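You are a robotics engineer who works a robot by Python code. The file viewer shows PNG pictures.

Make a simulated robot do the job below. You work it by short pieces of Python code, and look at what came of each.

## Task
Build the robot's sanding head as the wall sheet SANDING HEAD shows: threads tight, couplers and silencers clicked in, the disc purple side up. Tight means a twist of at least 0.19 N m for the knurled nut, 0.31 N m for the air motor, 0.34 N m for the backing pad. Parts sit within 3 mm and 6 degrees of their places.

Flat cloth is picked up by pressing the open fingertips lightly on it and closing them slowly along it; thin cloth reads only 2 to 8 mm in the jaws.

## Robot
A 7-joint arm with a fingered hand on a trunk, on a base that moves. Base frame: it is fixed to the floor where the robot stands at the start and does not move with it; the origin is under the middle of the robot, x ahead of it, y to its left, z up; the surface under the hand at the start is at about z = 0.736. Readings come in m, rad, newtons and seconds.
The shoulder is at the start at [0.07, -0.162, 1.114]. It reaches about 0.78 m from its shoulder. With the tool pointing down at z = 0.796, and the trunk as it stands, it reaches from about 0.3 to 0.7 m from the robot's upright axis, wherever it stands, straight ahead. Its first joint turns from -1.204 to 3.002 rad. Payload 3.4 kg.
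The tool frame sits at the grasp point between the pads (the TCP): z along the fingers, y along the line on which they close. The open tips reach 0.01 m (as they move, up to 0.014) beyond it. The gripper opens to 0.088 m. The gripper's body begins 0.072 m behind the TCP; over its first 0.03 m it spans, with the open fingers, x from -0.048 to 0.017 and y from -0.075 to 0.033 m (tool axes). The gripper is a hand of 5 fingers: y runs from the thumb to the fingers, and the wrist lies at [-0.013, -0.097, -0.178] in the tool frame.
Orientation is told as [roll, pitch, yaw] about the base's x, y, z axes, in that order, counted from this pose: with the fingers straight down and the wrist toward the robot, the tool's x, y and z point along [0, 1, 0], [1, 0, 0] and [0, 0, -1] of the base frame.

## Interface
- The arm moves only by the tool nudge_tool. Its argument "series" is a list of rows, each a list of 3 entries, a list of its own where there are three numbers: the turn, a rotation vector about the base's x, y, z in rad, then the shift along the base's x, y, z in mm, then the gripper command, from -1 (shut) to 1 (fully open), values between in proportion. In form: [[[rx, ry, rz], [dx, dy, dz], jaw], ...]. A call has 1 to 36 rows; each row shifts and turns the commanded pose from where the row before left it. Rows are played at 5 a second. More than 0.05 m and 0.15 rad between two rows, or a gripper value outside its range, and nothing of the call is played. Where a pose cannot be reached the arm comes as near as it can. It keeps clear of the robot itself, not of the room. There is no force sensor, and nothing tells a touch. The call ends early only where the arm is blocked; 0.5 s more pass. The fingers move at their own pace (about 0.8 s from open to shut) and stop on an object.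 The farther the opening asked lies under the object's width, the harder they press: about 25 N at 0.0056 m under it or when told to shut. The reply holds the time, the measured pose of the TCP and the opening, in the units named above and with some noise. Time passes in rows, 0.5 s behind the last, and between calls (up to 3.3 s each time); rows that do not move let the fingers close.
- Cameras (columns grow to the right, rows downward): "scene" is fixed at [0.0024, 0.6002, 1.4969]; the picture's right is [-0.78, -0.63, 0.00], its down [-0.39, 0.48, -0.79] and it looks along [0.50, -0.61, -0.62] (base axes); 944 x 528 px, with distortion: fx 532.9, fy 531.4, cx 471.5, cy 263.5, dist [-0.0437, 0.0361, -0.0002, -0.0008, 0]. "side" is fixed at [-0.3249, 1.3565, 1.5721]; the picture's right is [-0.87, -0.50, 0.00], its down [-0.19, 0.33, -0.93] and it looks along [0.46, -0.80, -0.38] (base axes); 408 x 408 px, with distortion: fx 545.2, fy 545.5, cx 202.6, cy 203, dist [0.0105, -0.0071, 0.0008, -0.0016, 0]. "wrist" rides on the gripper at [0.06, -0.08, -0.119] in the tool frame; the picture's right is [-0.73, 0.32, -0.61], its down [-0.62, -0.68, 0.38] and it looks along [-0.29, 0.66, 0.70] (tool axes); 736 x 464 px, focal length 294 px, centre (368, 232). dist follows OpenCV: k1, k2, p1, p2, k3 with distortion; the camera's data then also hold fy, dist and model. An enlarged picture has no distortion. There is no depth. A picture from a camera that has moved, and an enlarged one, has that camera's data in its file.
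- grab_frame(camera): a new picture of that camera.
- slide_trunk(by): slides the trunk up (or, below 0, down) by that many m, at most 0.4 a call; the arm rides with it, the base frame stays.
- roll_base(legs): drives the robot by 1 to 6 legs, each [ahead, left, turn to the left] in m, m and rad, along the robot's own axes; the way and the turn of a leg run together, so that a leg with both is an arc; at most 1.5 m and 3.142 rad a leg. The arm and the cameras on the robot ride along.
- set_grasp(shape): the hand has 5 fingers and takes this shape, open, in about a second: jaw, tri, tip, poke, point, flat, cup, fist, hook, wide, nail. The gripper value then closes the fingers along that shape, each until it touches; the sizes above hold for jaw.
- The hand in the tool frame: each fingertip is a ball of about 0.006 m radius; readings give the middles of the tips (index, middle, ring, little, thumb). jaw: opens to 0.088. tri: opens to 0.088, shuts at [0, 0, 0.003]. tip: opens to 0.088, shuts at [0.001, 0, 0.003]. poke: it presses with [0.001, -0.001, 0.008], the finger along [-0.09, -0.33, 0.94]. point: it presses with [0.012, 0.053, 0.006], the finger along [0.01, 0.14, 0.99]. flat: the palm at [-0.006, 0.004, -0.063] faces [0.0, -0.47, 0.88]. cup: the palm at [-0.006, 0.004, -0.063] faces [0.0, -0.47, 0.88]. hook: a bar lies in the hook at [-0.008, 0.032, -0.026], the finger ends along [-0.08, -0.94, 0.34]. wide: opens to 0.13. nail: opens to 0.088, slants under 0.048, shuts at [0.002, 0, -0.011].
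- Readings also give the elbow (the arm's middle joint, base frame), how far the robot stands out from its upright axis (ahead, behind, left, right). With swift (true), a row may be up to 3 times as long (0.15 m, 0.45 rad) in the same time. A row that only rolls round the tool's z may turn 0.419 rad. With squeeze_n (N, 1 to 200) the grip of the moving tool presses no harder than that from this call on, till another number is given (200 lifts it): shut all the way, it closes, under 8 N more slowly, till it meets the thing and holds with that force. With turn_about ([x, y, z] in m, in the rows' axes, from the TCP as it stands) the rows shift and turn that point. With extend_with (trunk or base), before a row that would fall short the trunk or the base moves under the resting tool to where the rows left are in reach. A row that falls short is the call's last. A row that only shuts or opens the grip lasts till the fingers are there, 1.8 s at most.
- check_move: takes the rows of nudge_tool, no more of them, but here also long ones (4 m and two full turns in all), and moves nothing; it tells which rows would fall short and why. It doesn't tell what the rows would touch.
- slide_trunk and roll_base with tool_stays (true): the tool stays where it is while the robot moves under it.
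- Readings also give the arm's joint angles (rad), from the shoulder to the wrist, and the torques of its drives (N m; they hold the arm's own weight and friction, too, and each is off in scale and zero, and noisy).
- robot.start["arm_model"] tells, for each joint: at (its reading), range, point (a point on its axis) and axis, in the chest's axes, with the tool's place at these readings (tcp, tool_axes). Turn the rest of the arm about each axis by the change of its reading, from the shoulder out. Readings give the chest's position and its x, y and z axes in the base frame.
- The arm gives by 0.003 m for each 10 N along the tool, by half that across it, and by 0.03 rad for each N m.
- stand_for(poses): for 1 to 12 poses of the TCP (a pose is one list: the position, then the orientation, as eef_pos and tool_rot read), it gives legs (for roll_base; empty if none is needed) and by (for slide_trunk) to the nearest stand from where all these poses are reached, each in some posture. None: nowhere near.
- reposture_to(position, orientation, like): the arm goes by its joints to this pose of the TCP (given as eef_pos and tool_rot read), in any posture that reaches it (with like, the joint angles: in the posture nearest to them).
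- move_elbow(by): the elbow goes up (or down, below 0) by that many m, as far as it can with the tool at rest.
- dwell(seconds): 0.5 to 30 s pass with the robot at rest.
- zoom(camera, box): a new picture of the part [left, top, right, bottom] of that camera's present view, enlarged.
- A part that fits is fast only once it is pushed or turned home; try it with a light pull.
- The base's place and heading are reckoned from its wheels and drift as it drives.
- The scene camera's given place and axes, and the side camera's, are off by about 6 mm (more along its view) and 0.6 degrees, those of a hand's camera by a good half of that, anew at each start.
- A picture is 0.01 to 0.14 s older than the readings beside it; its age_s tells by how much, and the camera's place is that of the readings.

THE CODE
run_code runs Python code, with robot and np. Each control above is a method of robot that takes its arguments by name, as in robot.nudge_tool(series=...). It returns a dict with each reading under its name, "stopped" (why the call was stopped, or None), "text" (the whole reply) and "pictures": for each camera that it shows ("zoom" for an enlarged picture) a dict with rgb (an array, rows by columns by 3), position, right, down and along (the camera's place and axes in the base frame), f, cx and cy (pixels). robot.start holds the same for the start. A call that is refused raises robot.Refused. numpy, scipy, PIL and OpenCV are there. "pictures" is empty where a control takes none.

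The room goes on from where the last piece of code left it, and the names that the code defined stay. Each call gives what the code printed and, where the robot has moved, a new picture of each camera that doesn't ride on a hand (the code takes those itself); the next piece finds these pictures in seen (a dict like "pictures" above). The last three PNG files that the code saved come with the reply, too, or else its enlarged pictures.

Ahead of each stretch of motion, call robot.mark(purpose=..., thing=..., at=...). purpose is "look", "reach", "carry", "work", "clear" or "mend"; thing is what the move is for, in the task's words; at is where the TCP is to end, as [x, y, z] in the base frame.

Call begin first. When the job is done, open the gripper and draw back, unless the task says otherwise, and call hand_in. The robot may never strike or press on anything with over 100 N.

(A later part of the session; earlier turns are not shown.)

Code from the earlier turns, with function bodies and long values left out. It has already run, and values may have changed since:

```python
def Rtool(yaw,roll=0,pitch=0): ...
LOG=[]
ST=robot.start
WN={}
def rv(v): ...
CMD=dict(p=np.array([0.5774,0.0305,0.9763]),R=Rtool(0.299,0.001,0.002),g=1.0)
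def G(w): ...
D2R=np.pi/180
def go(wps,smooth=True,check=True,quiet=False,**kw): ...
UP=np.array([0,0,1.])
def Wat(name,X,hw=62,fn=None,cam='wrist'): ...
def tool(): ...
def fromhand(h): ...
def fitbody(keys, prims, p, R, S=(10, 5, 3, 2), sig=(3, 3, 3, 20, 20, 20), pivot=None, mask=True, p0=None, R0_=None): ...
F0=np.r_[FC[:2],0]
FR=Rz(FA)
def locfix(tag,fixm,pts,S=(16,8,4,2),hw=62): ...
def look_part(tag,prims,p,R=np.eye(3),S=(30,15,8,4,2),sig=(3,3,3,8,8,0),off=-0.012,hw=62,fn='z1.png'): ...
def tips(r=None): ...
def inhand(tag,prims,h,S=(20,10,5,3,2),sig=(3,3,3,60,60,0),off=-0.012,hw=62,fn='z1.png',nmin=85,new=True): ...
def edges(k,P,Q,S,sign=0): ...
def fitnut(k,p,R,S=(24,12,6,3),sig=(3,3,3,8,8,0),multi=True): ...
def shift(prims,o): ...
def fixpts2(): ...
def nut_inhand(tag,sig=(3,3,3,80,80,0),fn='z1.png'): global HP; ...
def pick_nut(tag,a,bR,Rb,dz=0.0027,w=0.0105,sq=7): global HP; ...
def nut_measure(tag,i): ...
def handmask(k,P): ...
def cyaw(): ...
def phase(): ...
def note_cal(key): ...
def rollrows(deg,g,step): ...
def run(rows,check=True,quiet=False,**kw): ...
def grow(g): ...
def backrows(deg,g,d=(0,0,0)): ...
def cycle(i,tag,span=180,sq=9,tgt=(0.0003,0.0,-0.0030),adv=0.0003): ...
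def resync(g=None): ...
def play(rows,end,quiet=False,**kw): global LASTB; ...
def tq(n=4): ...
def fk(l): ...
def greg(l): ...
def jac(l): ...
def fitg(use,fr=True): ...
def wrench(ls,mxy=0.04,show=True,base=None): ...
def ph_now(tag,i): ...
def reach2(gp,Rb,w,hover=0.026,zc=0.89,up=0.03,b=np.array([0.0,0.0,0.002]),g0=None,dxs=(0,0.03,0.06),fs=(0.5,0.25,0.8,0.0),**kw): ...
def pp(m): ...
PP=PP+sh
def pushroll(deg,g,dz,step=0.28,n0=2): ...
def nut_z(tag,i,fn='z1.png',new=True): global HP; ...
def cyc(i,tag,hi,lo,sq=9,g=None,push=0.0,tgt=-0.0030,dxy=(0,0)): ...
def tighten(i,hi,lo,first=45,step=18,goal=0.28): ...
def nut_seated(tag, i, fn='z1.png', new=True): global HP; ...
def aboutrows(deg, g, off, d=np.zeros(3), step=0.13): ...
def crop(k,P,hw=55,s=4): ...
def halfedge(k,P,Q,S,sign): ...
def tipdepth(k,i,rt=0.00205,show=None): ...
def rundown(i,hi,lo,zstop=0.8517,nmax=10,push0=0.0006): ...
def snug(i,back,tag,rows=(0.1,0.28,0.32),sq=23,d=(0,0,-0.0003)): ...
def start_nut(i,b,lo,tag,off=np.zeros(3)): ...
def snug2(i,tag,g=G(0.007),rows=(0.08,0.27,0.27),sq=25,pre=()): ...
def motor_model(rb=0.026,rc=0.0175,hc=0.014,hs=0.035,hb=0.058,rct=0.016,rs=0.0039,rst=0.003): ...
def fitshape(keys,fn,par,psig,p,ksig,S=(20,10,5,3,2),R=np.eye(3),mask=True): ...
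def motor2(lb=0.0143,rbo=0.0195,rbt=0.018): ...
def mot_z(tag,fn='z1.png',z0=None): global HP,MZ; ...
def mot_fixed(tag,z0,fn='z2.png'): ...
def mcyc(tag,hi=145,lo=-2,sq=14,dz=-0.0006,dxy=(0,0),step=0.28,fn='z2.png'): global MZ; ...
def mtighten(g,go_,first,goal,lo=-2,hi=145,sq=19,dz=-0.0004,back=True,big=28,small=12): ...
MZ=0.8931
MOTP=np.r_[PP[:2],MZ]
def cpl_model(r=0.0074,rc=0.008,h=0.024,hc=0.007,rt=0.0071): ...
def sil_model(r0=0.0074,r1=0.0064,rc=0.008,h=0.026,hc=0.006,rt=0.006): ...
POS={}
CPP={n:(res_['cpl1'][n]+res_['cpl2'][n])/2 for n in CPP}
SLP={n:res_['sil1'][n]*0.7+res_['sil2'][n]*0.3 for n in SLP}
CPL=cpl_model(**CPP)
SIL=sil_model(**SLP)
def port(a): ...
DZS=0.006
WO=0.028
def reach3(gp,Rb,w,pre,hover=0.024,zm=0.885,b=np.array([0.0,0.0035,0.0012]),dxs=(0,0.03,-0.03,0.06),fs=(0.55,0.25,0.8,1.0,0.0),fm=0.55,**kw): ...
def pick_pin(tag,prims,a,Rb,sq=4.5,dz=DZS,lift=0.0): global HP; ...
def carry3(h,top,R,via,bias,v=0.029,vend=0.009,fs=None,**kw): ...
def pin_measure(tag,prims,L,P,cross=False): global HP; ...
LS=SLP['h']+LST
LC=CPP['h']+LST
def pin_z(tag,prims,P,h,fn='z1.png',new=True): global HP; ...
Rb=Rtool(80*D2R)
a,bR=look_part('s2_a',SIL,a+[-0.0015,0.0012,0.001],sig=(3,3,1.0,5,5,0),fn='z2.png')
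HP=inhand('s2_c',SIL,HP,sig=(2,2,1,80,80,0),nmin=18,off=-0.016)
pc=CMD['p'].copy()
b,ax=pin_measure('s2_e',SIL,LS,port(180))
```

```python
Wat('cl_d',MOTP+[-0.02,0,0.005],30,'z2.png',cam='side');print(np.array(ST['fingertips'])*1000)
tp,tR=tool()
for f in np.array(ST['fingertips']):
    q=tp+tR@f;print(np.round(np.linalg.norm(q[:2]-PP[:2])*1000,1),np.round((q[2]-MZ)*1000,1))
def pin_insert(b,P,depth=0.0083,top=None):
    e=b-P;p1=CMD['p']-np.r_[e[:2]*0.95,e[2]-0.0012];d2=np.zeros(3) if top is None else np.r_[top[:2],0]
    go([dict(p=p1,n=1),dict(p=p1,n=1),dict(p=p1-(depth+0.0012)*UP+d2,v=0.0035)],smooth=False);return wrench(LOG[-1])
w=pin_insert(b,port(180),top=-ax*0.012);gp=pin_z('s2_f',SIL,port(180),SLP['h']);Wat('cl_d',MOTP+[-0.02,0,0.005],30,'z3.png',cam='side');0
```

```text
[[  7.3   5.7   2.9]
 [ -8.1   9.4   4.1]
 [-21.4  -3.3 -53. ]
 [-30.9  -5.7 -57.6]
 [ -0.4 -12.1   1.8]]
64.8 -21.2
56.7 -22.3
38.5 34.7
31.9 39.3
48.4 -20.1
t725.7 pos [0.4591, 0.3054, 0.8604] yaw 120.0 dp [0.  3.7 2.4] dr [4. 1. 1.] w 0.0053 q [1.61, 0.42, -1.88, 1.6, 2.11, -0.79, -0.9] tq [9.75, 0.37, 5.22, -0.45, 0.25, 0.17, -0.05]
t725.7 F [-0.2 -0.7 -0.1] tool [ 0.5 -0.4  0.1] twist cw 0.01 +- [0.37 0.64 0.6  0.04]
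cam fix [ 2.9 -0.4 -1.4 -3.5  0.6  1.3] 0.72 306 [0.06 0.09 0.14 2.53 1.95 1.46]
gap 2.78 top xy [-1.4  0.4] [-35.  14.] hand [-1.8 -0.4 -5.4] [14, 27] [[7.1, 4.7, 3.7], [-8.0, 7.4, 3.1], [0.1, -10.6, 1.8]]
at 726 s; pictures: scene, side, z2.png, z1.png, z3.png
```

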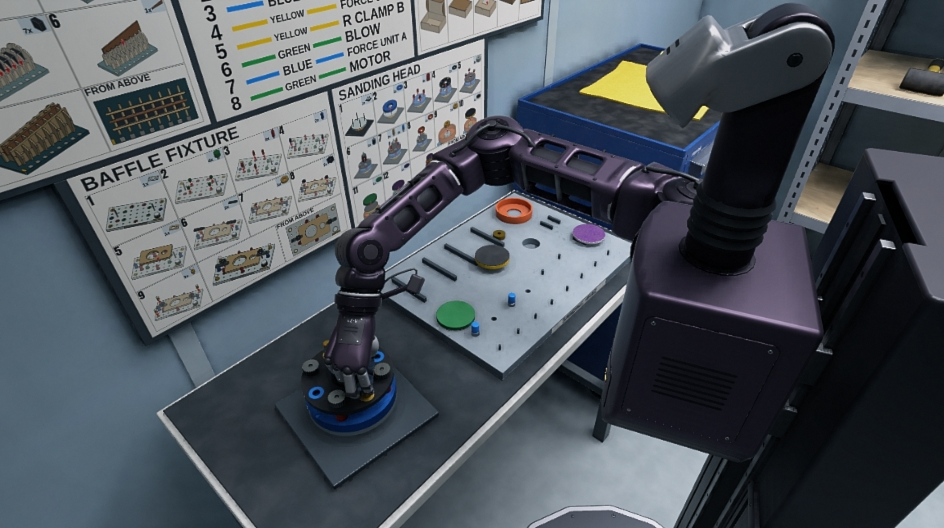

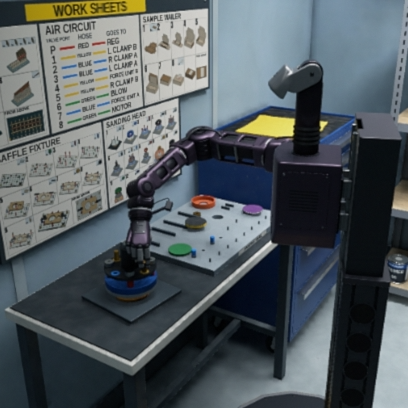

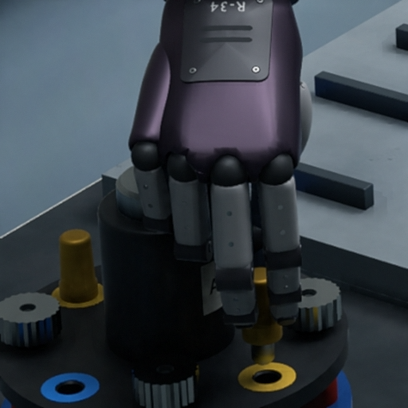

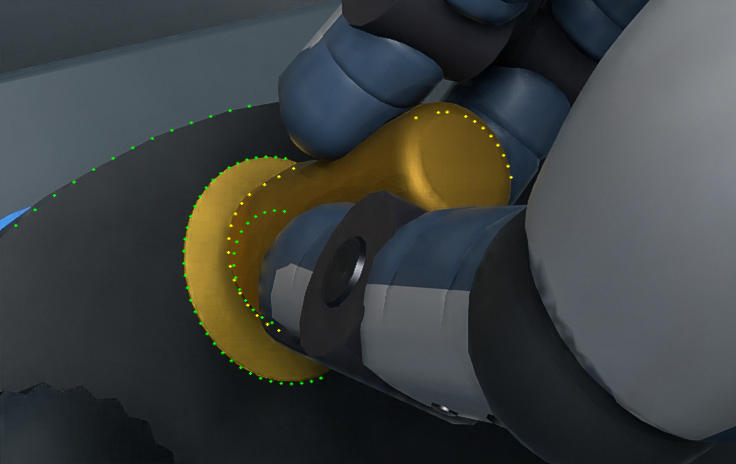

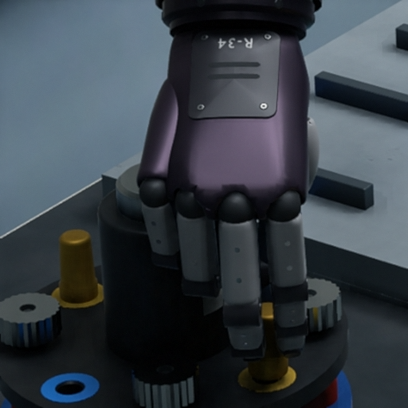

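```python
robot.mark(purpose='work',thing='silencer',at=[float(v) for v in port(180)+0.021*UP])
go([dict(p=CMD['p']+np.array([0.0010,-0.0006,-0.0025]),n=1),dict(p=CMD['p']+np.array([0.0010,-0.0006,-0.0068]),n=1)],smooth=False,squeeze_n=8);wrench(LOG[-1]);gp=pin_z('s2_g',SIL,port(180),SLP['h'],fn='z2.png')
if gp<0.9:
    go([dict(p=CMD['p']+np.array([0,0,0.0062]),n=2)],smooth=False);wrench(LOG[-1]);gp=pin_z('s2_h',SIL,port(180),SLP['h'])
```

```text
t726.6 pos [0.4588, 0.3048, 0.856] yaw 120.0 dp [-1.3  3.7  4.8] dr [ 7. -2.  1.] w 0.0035 q [1.59, 0.42, -1.88, 1.6, 2.1, -0.79, -0.91] tq [7.79, -0.49, 2.74, -0.21, 0.0, -0.35, -0.04]
t726.6 F [-1.  -1.8 -5.8] tool [ 1.8 -1.   5.8] twist cw 0.04 +- [0.37 0.64 0.6  0.04]
cam fix [ 2.8  0.6  0.1 -2.  -0.7  0.1] 0.78 276 [0.05 0.09 0.14 2.85 2.01 1.54]
gap 0.20 top xy [-0.3 -0.4] [ -8. -14.] hand [-1.6 -1.2 -7.3] [24, 26] [[6.8, 4.2, 3.1], [-8.2, 7.4, 3.6], [0.1, -10.6, 1.8]]
t727.5 pos [0.4588, 0.3052, 0.8575] yaw 120.0 dp [-1.3  4.1  0.1] dr [3. 2. 1.] w 0.0027 q [1.6, 0.43, -1.88, 1.6, 2.1, -0.8, -0.91] tq [11.05, 0.73, 6.49, -0.08, 0.47, 0.35, 0.0]
t727.5 F [-0.5 -0.7  3.5] tool [ 0.7 -0.3 -3.5] twist cw 0.03 +- [0.37 0.64 0.6  0.04]
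cam fix [ 0.7  0.9 -0.9 -3.6  0.   0.4] 0.76 293 [0.06 0.08 0.14 2.37 2.09 1.43]
gap 0.30 top xy [-0.2 -0.5] [ -4. -15.] hand [-1.4 -0.7 -6.3] [23, 24] [[6.8, 4.2, 3.1], [-8.2, 7.4, 3.6], [0.2, -9.5, 1.7]]
at 728 s; pictures: scene, side, z2.png, z1.png
```

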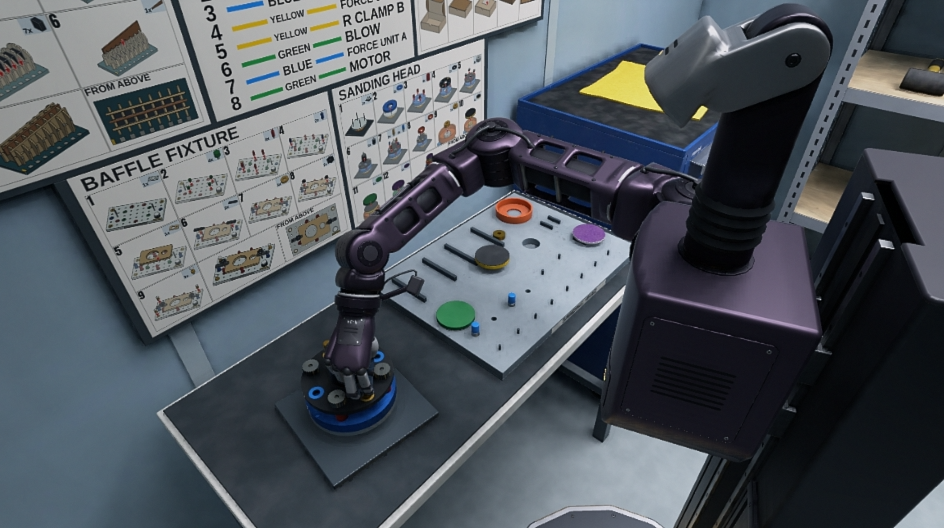

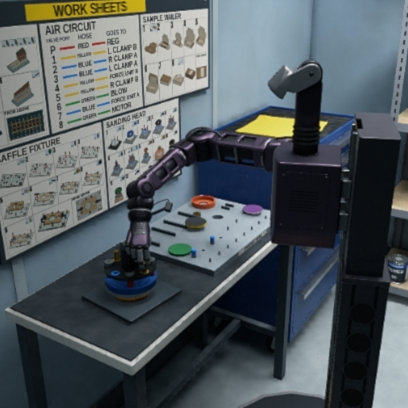

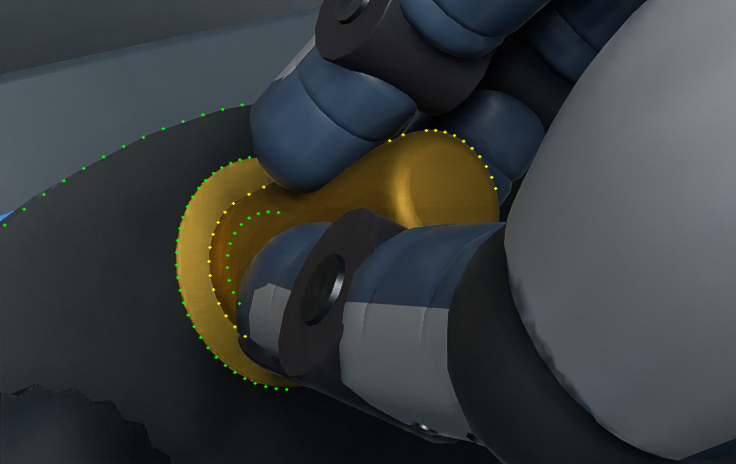

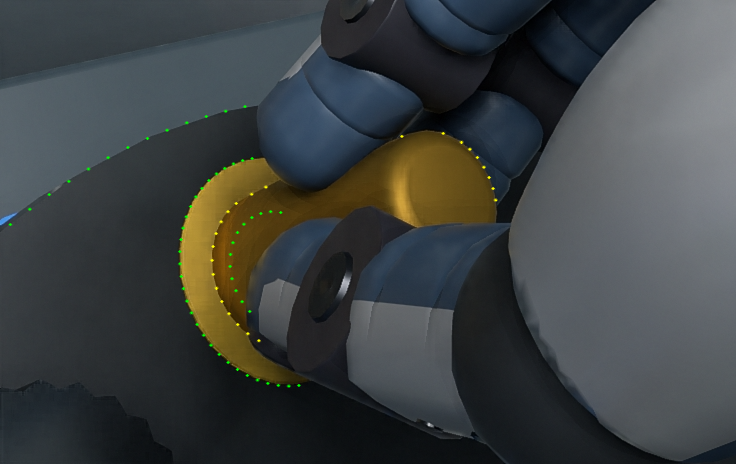

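```python
a=POS['cpl1'].copy();Rb=Rtool(95*D2R);pc=CMD['p'].copy()
robot.mark(purpose='reach',thing='coupler',at=[float(v) for v in a-DZS*UP])
reach3(a-DZS*UP,Rb,WO,[dict(g=G(0.026),n=1),dict(p=pc+[-0.001,0,0.022],v=0.018),dict(p=pc+[-0.012,-0.004,0.046],v=0.025),dict(p=pc+np.array([-0.014,-0.08,0.046]))],zm=0.87,squeeze_n=4.5,b=np.array([0.0012,0.0036,0.0]))
a,bR=look_part('c1_a',CPL,a+[-0.0015,0.0012,0.001],sig=(3,3,1.0,5,5,0),fn='z2.png');print(note_cal('tray'))
if abs(a[2]-0.7812)<0.002 and np.linalg.norm(a[:2]-POS['cpl1'][:2])<0.004: pick_pin('c1_b',CPL,a,Rb,dz=0.005)
```

```text
path (0, 0.55) 16 rows
t732.2 pos [0.4632, 0.0423, 0.7998] yaw 95.0 dp [1.6 3.3 1.4] dr [ 7.  5. -0.] w 0.0281 q [1.59, 1.25, -2.1, 2.0, 1.94, -0.62, -0.96] tq [6.11, 0.13, 4.69, 0.62, 0.16, 0.17, -0.04]
part [0.4607 0.0432 0.7817] [-0.63 -0.57  0.27 -0.79 -0.85  0.  ] 0.88 60 [0.16 0.29 0.45 4.38 3.8  0.  ]
[-0.0005  0.0044  0.0018]
in hand [-0.6  1.7 -4.2] axis [-1.  3.] world [0.4609 0.044  0.7808] [-4.  2.] 43 62
in hand [-0.2  1.7 -5.3] axis [-2.  4.] world [0.4629 0.0429 0.7824] [-5.  1.] 47 65
0.0092 [[7.2, 9.8, 3.3], [-7.0, 9.6, 2.8], [-0.1, -12.1, 3.2]]
in hand [ 0.3  0.7 -5.2] axis [-5.  4.] world [0.4624 0.0417 0.7824] [-7.  1.] 40 45
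t734.9 F [ 0.1  0.6 -0.8] tool [-0.2  0.6  0.8] twist cw -0.01 +- [0.38 0.79 0.92 0.04]
at 735 s; pictures: scene, side, z2.png, z1.png
```

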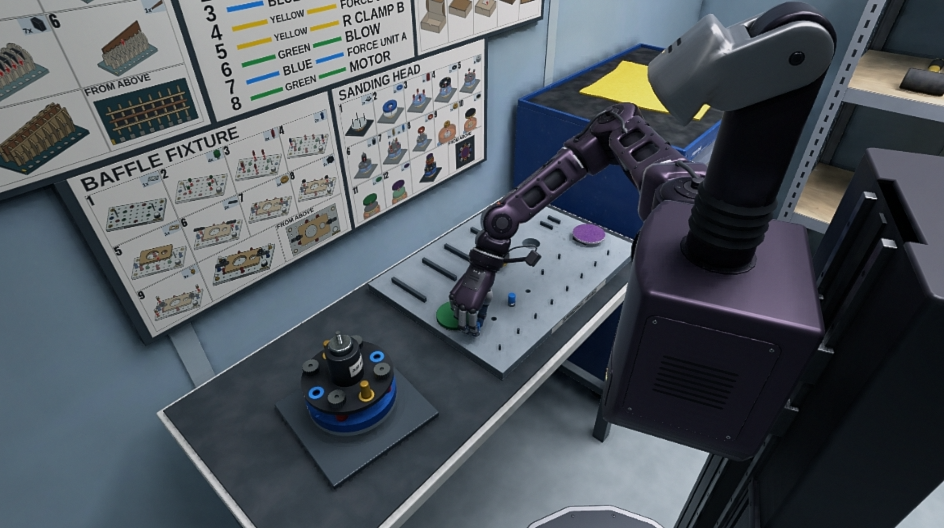

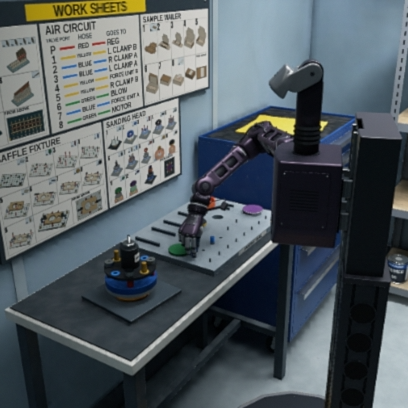

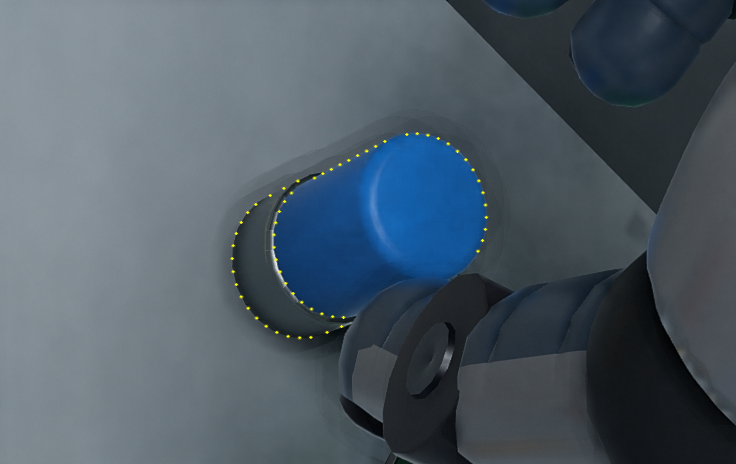

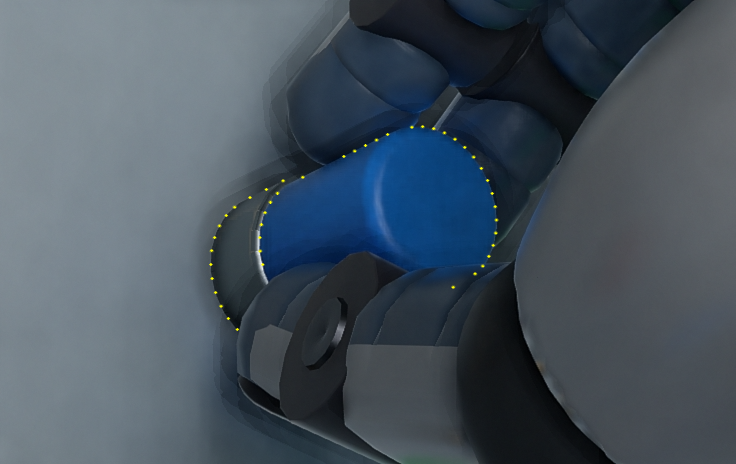

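```python
robot.mark(purpose='carry',thing='coupler',at=[float(v) for v in port(90)+0.021*UP])
go([dict(p=CMD['p']+0.022*UP,v=0.007)]);print(tips());HP=inhand('c1_c',CPL,HP,sig=(2,2,1,80,80,0),nmin=22,off=-0.016,fn='z3.png')
if abs(HP[0][0])<0.0018:
    pc=CMD['p'].copy();via=[pc+[0,0.006,0.03],(0.458,0.21,0.93),(0.46,0.31,0.937),(0.487,0.35,0.937),(0.52,0.35,0.928)]
    for y_ in (147,143):
        try: carry3(HP,port(90)+(LC+0.005)*UP,Rtool(y_*D2R),via,np.array([0.0025,0.0052,0.001]));break
        except RuntimeError as e:
            if 'no path' not in str(e): raise
    print(tips());wrench(LOG[-1]);b,ax=pin_measure('c1_e',CPL,LC,port(90));print(note_cal('fix'))
```

```text
t736.3 pos [0.4611, 0.0414, 0.7981] yaw 95.0 dp [-1.   3.7  2. ] dr [2. 2. 2.] w 0.009 q [1.58, 1.26, -2.09, 2.01, 1.9, -0.62, -0.94] tq [5.86, 0.27, 4.83, 0.39, 0.26, 0.21, -0.09]
[[7.2, 9.8, 3.3], [-6.7, 9.5, 4.1], [-0.9, -12.1, 2.2]]
in hand [ 0.4  0.8 -5.4] axis [ 13. -32.] world [0.4616 0.0424 0.804 ] [ 6. 37.] 41 47
path 1.0 24
t741.4 pos [0.5256, 0.3508, 0.8737] yaw 146.8 dp [-0.6  4.5  2.4] dr [ 2.  2. -4.] w 0.008 q [1.62, -0.06, -2.15, 0.62, 2.74, -1.41, -1.82] tq [10.92, -0.39, 2.73, -2.56, 0.35, -0.22, -0.11]
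[[7.2, 9.8, 3.3], [-7.2, 8.7, 3.0], [0.6, -12.0, 3.6]]
t741.4 F [0.2 0.  0.4] tool [-0.1 -0.1 -0.4] twist cw -0.05 +- [0.4  0.45 0.56 0.04]
in hand [ 0.8  0.5 -5.3] axis [-8. -5.] world [0.5254 0.3507 0.8773] [-2. -5.] 40 44
cam fix [1.9 1.4 0.2 0.8 3.9 0.4] 0.68 680 [0.07 0.06 0.1  1.24 1.37 0.4 ]
stem end off [-0.6  0.7  4.8] [ 2. -6.] top [-0.5  0.4 42.9]
[0.0019 0.0061 0.0009]
at 741 s; pictures: scene, side, z3.png, z1.png, z2.png
```

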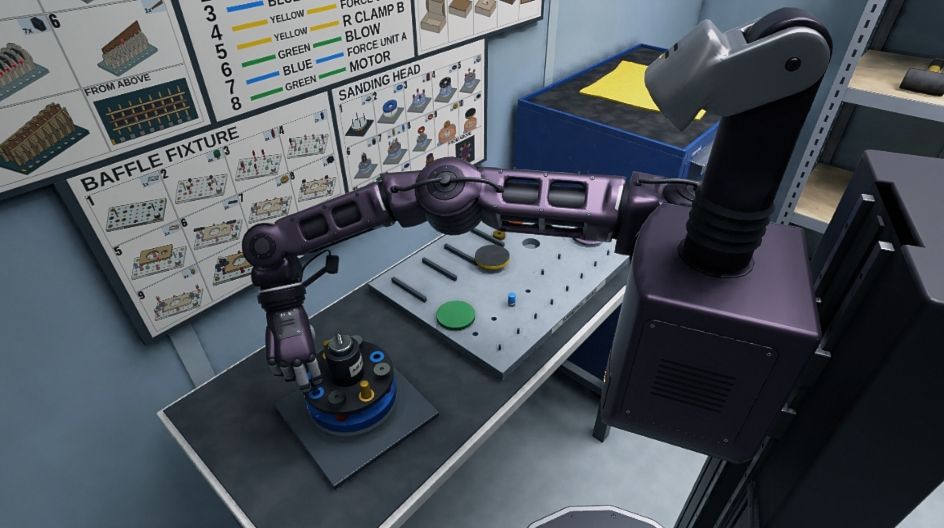

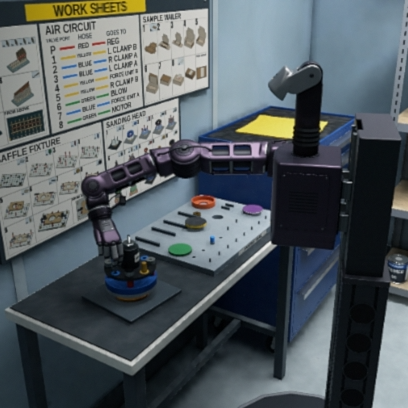

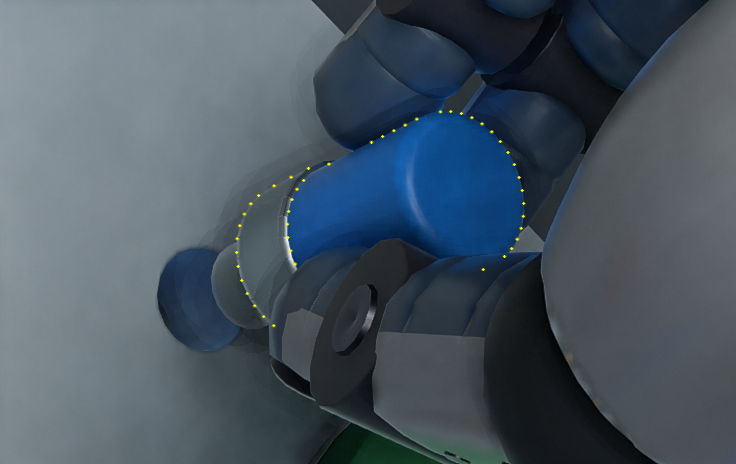

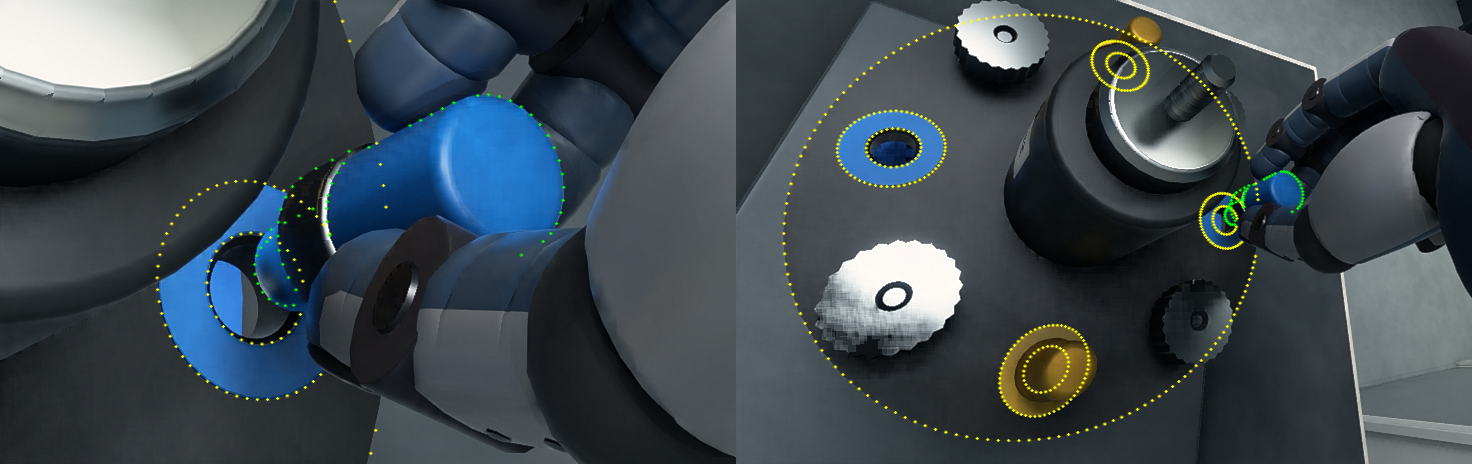

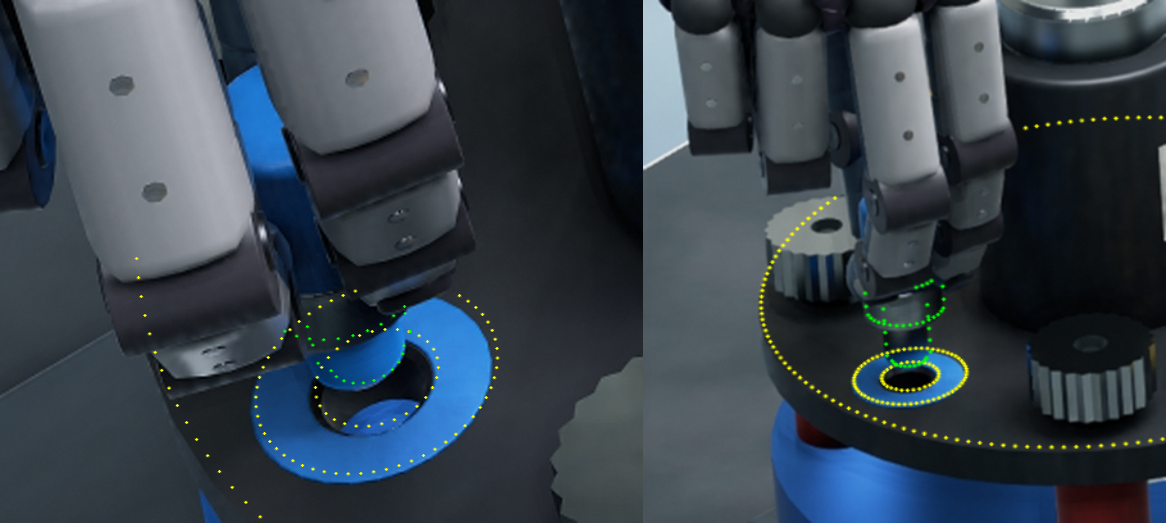

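```python
def pin_home(tag,prims,P,h,b,ax,thing):
    w=pin_insert(b,P,top=-ax*0.012);gp=pin_z(tag+'f',prims,P,h,fn='z3.png')
    if gp>5.5 or w[2]<-4: print('not in');return
    robot.mark(purpose='work',thing=thing,at=[float(v) for v in P+(h-0.006)*UP])
    p,R=fromhand(HP);d=-np.r_[(p-P)[:2]+[0.0002,0.0003],0]*0.7
    go([dict(p=CMD['p']+d-0.003*UP,n=1),dict(p=CMD['p']+d-0.0068*UP,n=1)],smooth=False,squeeze_n=8);wrench(LOG[-1]);gp=pin_z(tag+'g',prims,P,h,fn='z2.png')
    if gp<0.9:
        go([dict(p=CMD['p']+np.array([0,0,0.0062]),n=2)],smooth=False);wrench(LOG[-1]);gp=pin_z(tag+'h',prims,P,h)
pin_home('c1_',CPL,port(90),CPP['h'],b,ax,'coupler')
```

```text
t742.8 pos [0.526, 0.3505, 0.8596] yaw 146.8 dp [-0.7  4.7  1.4] dr [ 2.  2. -4.] w 0.0076 q [1.59, -0.07, -2.15, 0.61, 2.73, -1.4, -1.84] tq [11.12, 0.26, 2.45, -1.97, 0.3, -0.18, -0.05]
t742.8 F [-0.  -0.2 -0.1] tool [ 0.2 -0.1  0.1] twist cw 0.01 +- [0.4  0.45 0.56 0.04]
cam fix [-0.5 -0.5 -1.4 -0.7  0.1 -0.2] 0.51 287 [0.06 0.07 0.14 1.95 2.12 0.75]
gap 0.43 top xy [-0.6 -0.6] [-23. -21.] hand [-2.4 -0.9 -1.9] [15, 41] [[8.3, 8.5, 3.2], [-8.3, 7.7, 3.2], [0.4, -10.2, 1.8]]
t743.7 pos [0.526, 0.3499, 0.8541] yaw 146.8 dp [-1.1  3.9  2.7] dr [ 4.  3. -4.] w 0.0074 q [1.57, -0.08, -2.14, 0.56, 2.72, -1.41, -1.85] tq [9.56, 0.25, 1.26, -1.78, -0.09, -0.27, -0.07]
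t743.7 F [-0.2 -1.4 -3.3] tool [ 1.3 -0.6  3.3] twist cw -0.01 +- [0.4  0.44 0.56 0.04]
cam fix [-0.1 -0.1 -1.7 -0.2  0.   0.3] 0.43 291 [0.06 0.07 0.16 2.15 2.18 0.77]
gap 1.04 top xy [-0.2  0.2] [-4.  8.] hand [-2.2 -0.7 -8.8] [12, 28] [[7.2, 8.8, 2.7], [-8.5, 6.9, 2.9], [1.0, -9.0, 1.9]]
at 744 s; pictures: scene, side, z3.png, z2.png
```

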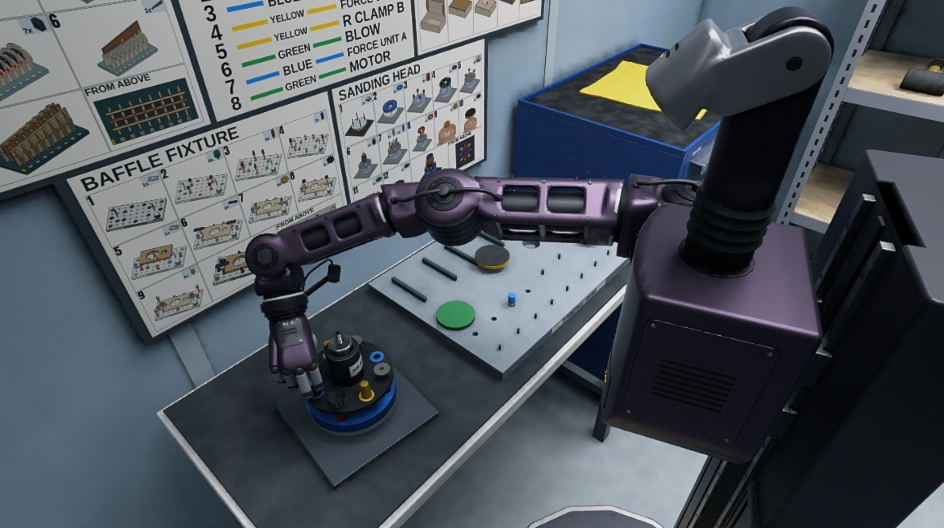

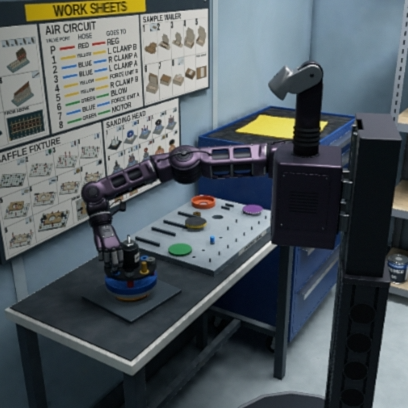

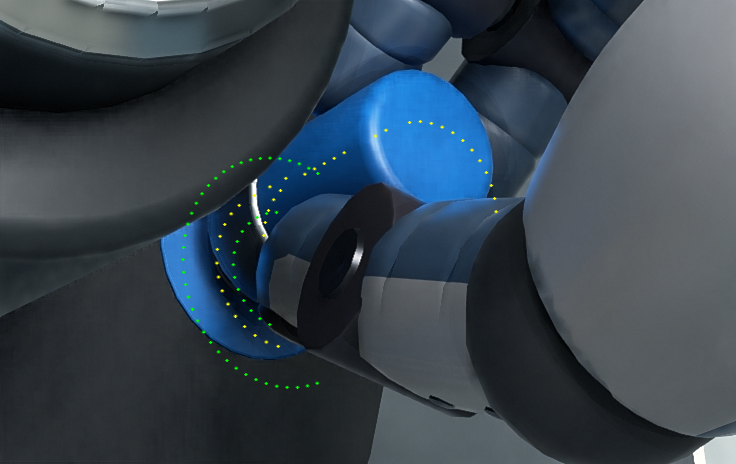

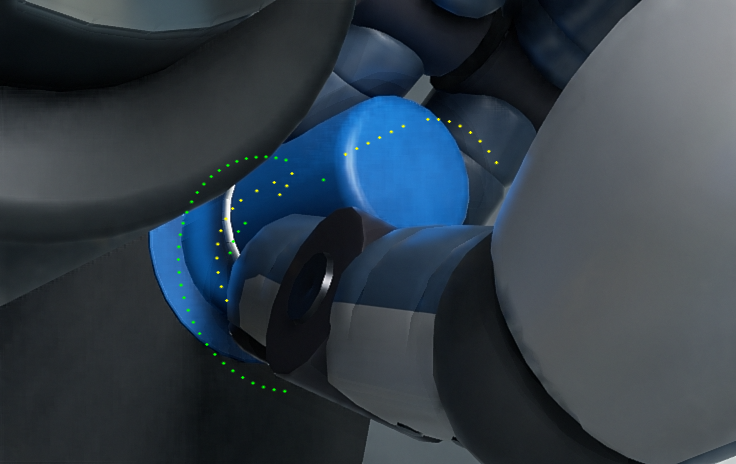

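```python
_locfix=locfix
def locfix(tag,fixm,pts,S=(14,8,4,2),hw=62):
    keys=[]
    for i,P in enumerate(pts): Wat('%s_%d'%(tag,i),P,hw);keys.append('%s_%d'%(tag,i))
    s=len(LOG)-1;tp=np.array(LOG[s]['eef_pos']);best=None
    for init in ([1.6,1.2,-0.4],[0,0,0],[3,2.4,-0.4],[3,0,-0.4],[0.3,2.4,-0.4]):
        w0=np.r_[init,0,0,0]*1e-3;WN[s]=w0
        try: pw,Rw,inf=fitbody(keys,fixm,F0,FR,S=S,sig=(2,2,2,4,4,4),pivot=tp)
        except Exception: continue
        y=inf['y']*1e-3;w=w0+np.r_[-rv(y[3:]).T@y[:3],-y[3:]];sc=inf['q']*inf['n']
        if best is None or sc>best[0]: best=(sc,w,inf)
        if inf['q']>0.66 and inf['n']>500: break
    sc,WN[s],inf=best;print('cam fix',np.round(WN[s]*1000,1),inf['q'],inf['n'],inf['sd']);return keys
gp=pin_z('c1_g',CPL,port(90),CPP['h'],fn='z2.png');Wat('c1_gd',port(90)+0.012*UP,14,'z3.png',cam='side');0
```

```text
cam fix [ 2.9  2.2 -0.5 -2.6  3.3 -0.1] 0.65 551 [0.05 0.04 0.1  1.29 1.5  0.48]
gap 0.06 top xy [ 0.2 -0.4] [  7. -13.] hand [ 1.7 -0.1 -6.6] [31, 44] [[7.2, 8.8, 2.7], [-8.5, 6.9, 2.9], [1.0, -9.0, 1.9]]
at 744 s; pictures: z2.png, z3.png
```

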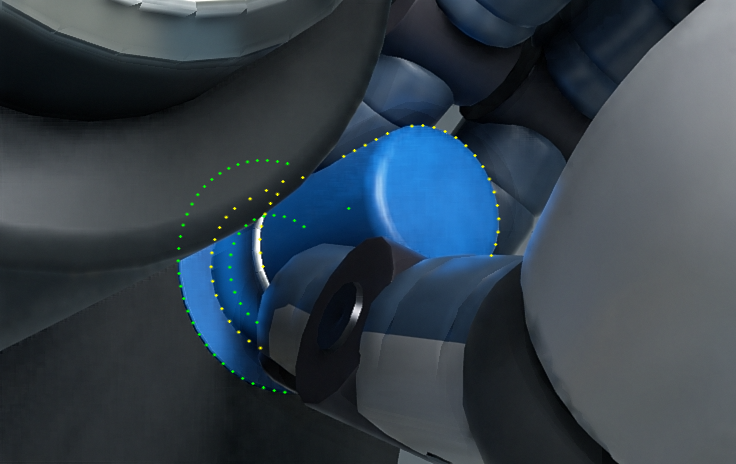

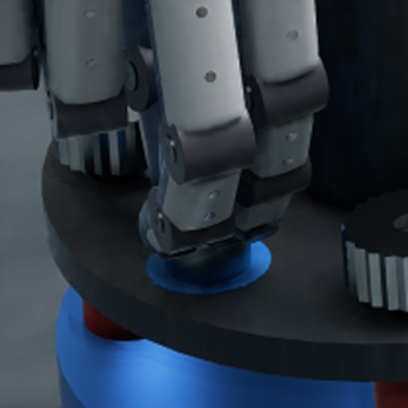

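```python
go([dict(p=CMD['p']+np.array([0,0,0.0062]),n=2)],smooth=False);wrench(LOG[-1]);gp=pin_z('c1_h',CPL,port(90),CPP['h'])
```

```text
t744.4 pos [0.5276, 0.3493, 0.8564] yaw 146.8 dp [ 0.5  3.3 -1.2] dr [ 2.  2. -4.] w 0.0058 q [1.58, -0.07, -2.14, 0.6, 2.72, -1.4, -1.84] tq [12.86, 0.42, 3.79, -2.31, 0.66, -0.99, 0.05]
t744.4 F [-1.5 -2.4  6.1] tool [ 2.9 -0.  -6.1] twist cw -0.03 +- [0.4  0.45 0.56 0.04]
cam fix [ 3.   1.6 -1.2  1.1  3.4  0.6] 0.67 561 [0.05 0.05 0.1  1.34 1.21 0.49]
gap 0.42 top xy [ 0.4 -0.5] [ 14. -20.] hand [ 1.5  0.3 -4.9] [31, 42] [[6.4, 8.5, 3.0], [-8.7, 8.1, 3.6], [1.0, -9.0, 1.9]]
at 744 s; pictures: scene, side, z1.png
```

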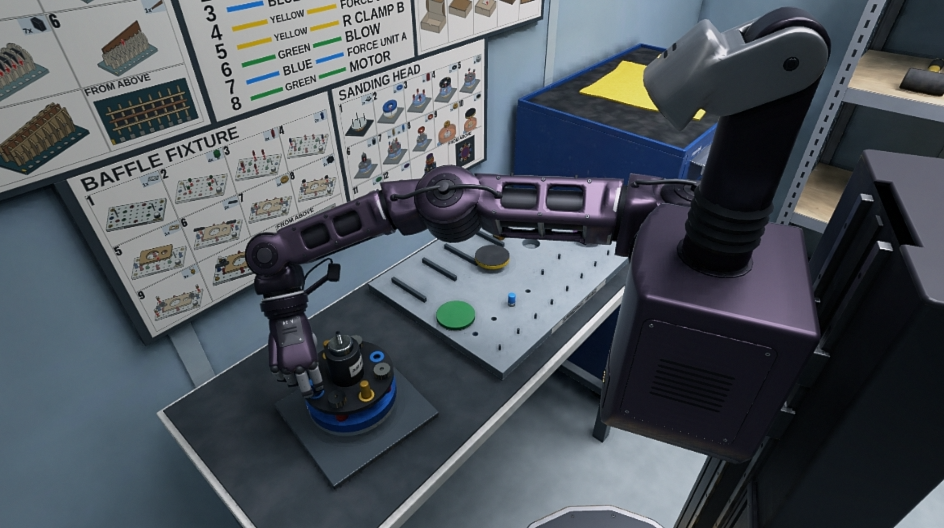

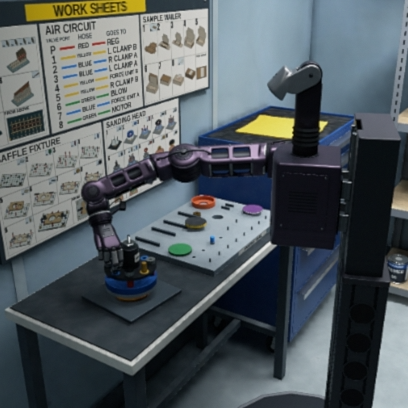

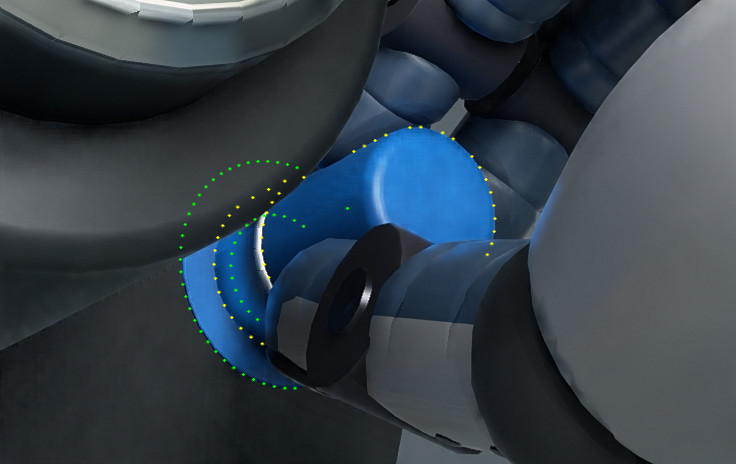

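```python
a=POS['cpl2'].copy();Rb=Rtool(50*D2R);pc=CMD['p'].copy()
robot.mark(purpose='reach',thing='coupler',at=[float(v) for v in a-0.005*UP])
reach3(a-0.005*UP,Rb,WO,[dict(g=G(0.026),n=1),dict(p=pc+[0,0.001,0.025],v=0.018),dict(p=(0.518,0.348,0.925),v=0.03),dict(p=(0.478,0.325,0.945),yaw=138),dict(p=(0.455,0.22,0.935),yaw=118)],zm=0.88,squeeze_n=4.5,b=np.array([0.0005,0.003,0.0008]))
a,bR=look_part('c2_a',CPL,a+[-0.0015,0.0012,0.001],sig=(3,3,1.0,5,5,0),fn='z2.png');print(note_cal('tray'))
if abs(a[2]-0.7812)<0.002 and np.linalg.norm(a[:2]-POS['cpl2'][:2])<0.004: pick_pin('c2_b',CPL,a,Rb,dz=0.005)
```

```text
path (0, 0.55) 22 rows
t750.4 pos [0.4557, -0.0685, 0.8002] yaw 50.1 dp [-0.3  2.3  1.6] dr [-0. -8.  1.] w 0.0289 q [1.67, 1.7, -2.22, 2.18, 1.24, -0.49, -0.03] tq [2.64, -2.02, 4.23, 0.56, -0.03, 0.55, -0.04]
part [ 0.4563 -0.0661  0.7803] [ 1.31  0.5  -1.12 -0.13 -2.05  0.  ] 0.92 60 [0.33 0.13 0.49 3.72 4.49 0.  ]
[0.0009 0.0035 0.0005]
in hand [-0.1 -0.4 -4.3] axis [-2.  1.] world [ 0.4548 -0.0659  0.7813] [-0.  1.] 43 57
in hand [ 0.2  1.6 -5.5] axis [-3.  0.] world [ 0.4566 -0.0664  0.7817] [-2.  4.] 48 63
0.0097 [[7.2, 10.9, 3.0], [-7.8, 9.2, 3.7], [0.7, -11.6, 1.6]]
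in hand [ 1.1  0.5 -5.5] axis [-13.  -0.] world [ 0.4555 -0.0667  0.7818] [-10.  11.] 39 45
t753.2 F [ 2.2  2.  -4. ] tool [-0.4  2.9  4. ] twist cw 0.05 +- [0.9  0.92 1.51 0.05]
at 753 s; pictures: scene, side, z2.png, z1.png
```

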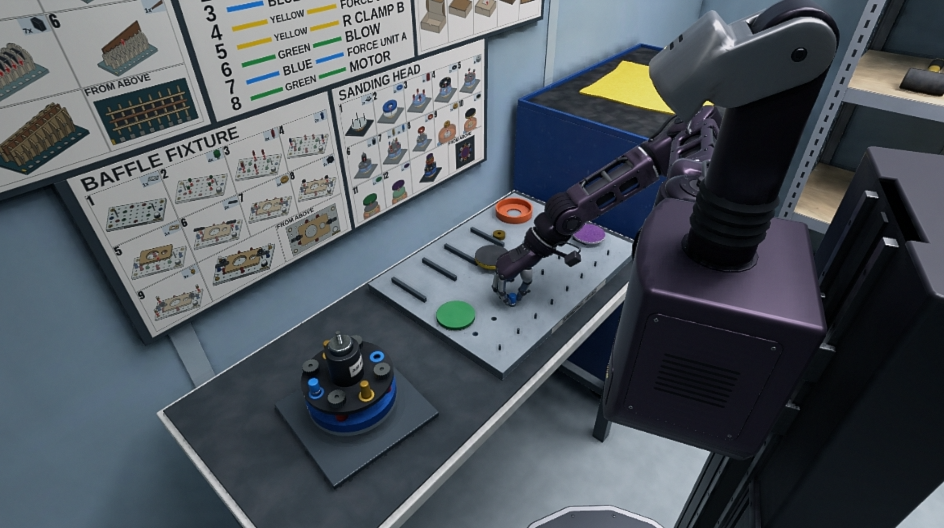

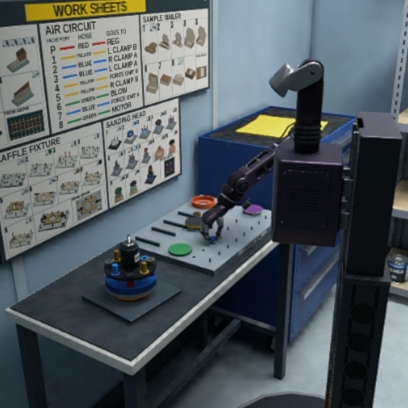

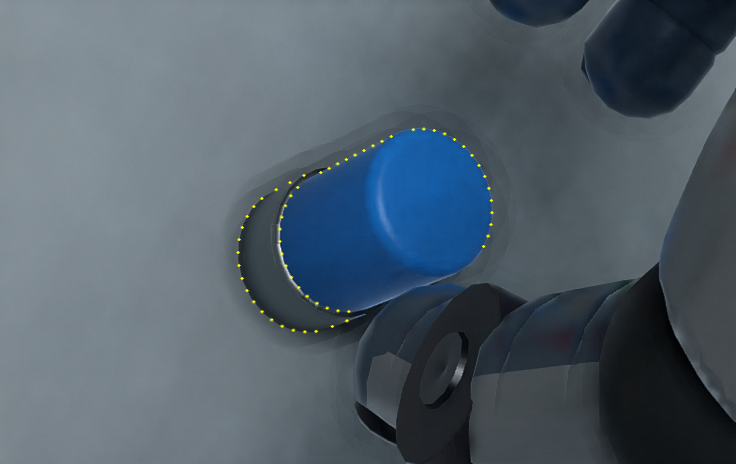

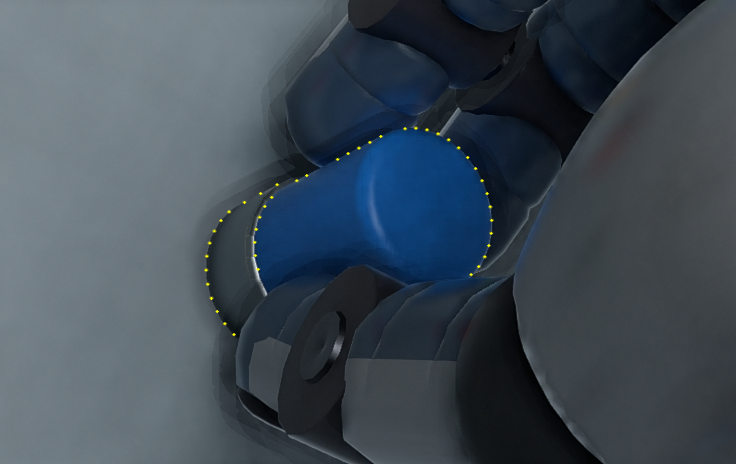

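```python
robot.mark(purpose='carry',thing='coupler',at=[float(v) for v in port(270)+0.021*UP])
go([dict(p=CMD['p']+0.022*UP,v=0.007)]);print(tips());HP=inhand('c2_c',CPL,HP,sig=(2,2,1,80,80,0),nmin=22,off=-0.016,fn='z3.png')
if abs(HP[0][0])<0.0018:
    pc=CMD['p'].copy();via=[pc+[0.002,0.008,0.028],(0.497,0.13,0.892),(0.505,0.215,0.9)]
    carry3(HP,port(270)+(LC+0.005)*UP,Rtool(4*D2R),via,np.array([0.0015,0.0045,0.0008]))
    print(tips());wrench(LOG[-1]);b,ax=pin_measure('c2_e',CPL,LC,port(270));print(note_cal('fix'))
```

```text
t754.5 pos [0.4545, -0.0691, 0.7992] yaw 50.1 dp [0.7 3.1 3. ] dr [ 0. -9.  5.] w 0.0084 q [1.64, 1.7, -2.2, 2.18, 1.23, -0.48, -0.02] tq [2.95, -0.4, 4.7, 1.05, -0.01, 0.44, -0.04]
[[7.2, 10.0, 2.3], [-8.4, 7.3, 3.4], [0.2, -12.5, 2.4]]
in hand [ 1.3 -0.  -5.8] axis [-2. 20.] world [ 0.4533 -0.0673  0.8039] [-13. -15.] 42 47
path 1.0 20
t759.6 pos [0.5077, 0.2416, 0.8743] yaw 4.1 dp [0.3 4.1 3.2] dr [1. 1. 2.] w 0.0078 q [1.91, 0.32, -2.2, 2.04, 0.99, -1.24, 2.13] tq [8.73, 1.0, 3.93, -0.96, -0.38, -0.38, -0.04]
[[7.2, 10.0, 2.3], [-8.5, 8.1, 4.2], [0.9, -11.9, 2.3]]
t759.6 F [ 0.4 -0.  -0.4] tool [-0.1  0.4  0.4] twist cw 0.03 +- [0.47 0.46 0.71 0.04]
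in hand [ 1.9  0.3 -5.9] axis [-17. -14.] world [0.5098 0.2422 0.8796] [12. 15.] 39 46
cam fix [-0.6  1.6 -0.5  1.2  1.9  2.5] 0.65 675 [0.07 0.06 0.11 1.23 1.58 0.56]
stem end off [-0.1 -0.   6.4] [14. 13.] top [ 0.4  0.5 44.5]
[0.0016 0.0044 0.0021]
at 760 s; pictures: scene, side, z3.png, z1.png, z2.png
```

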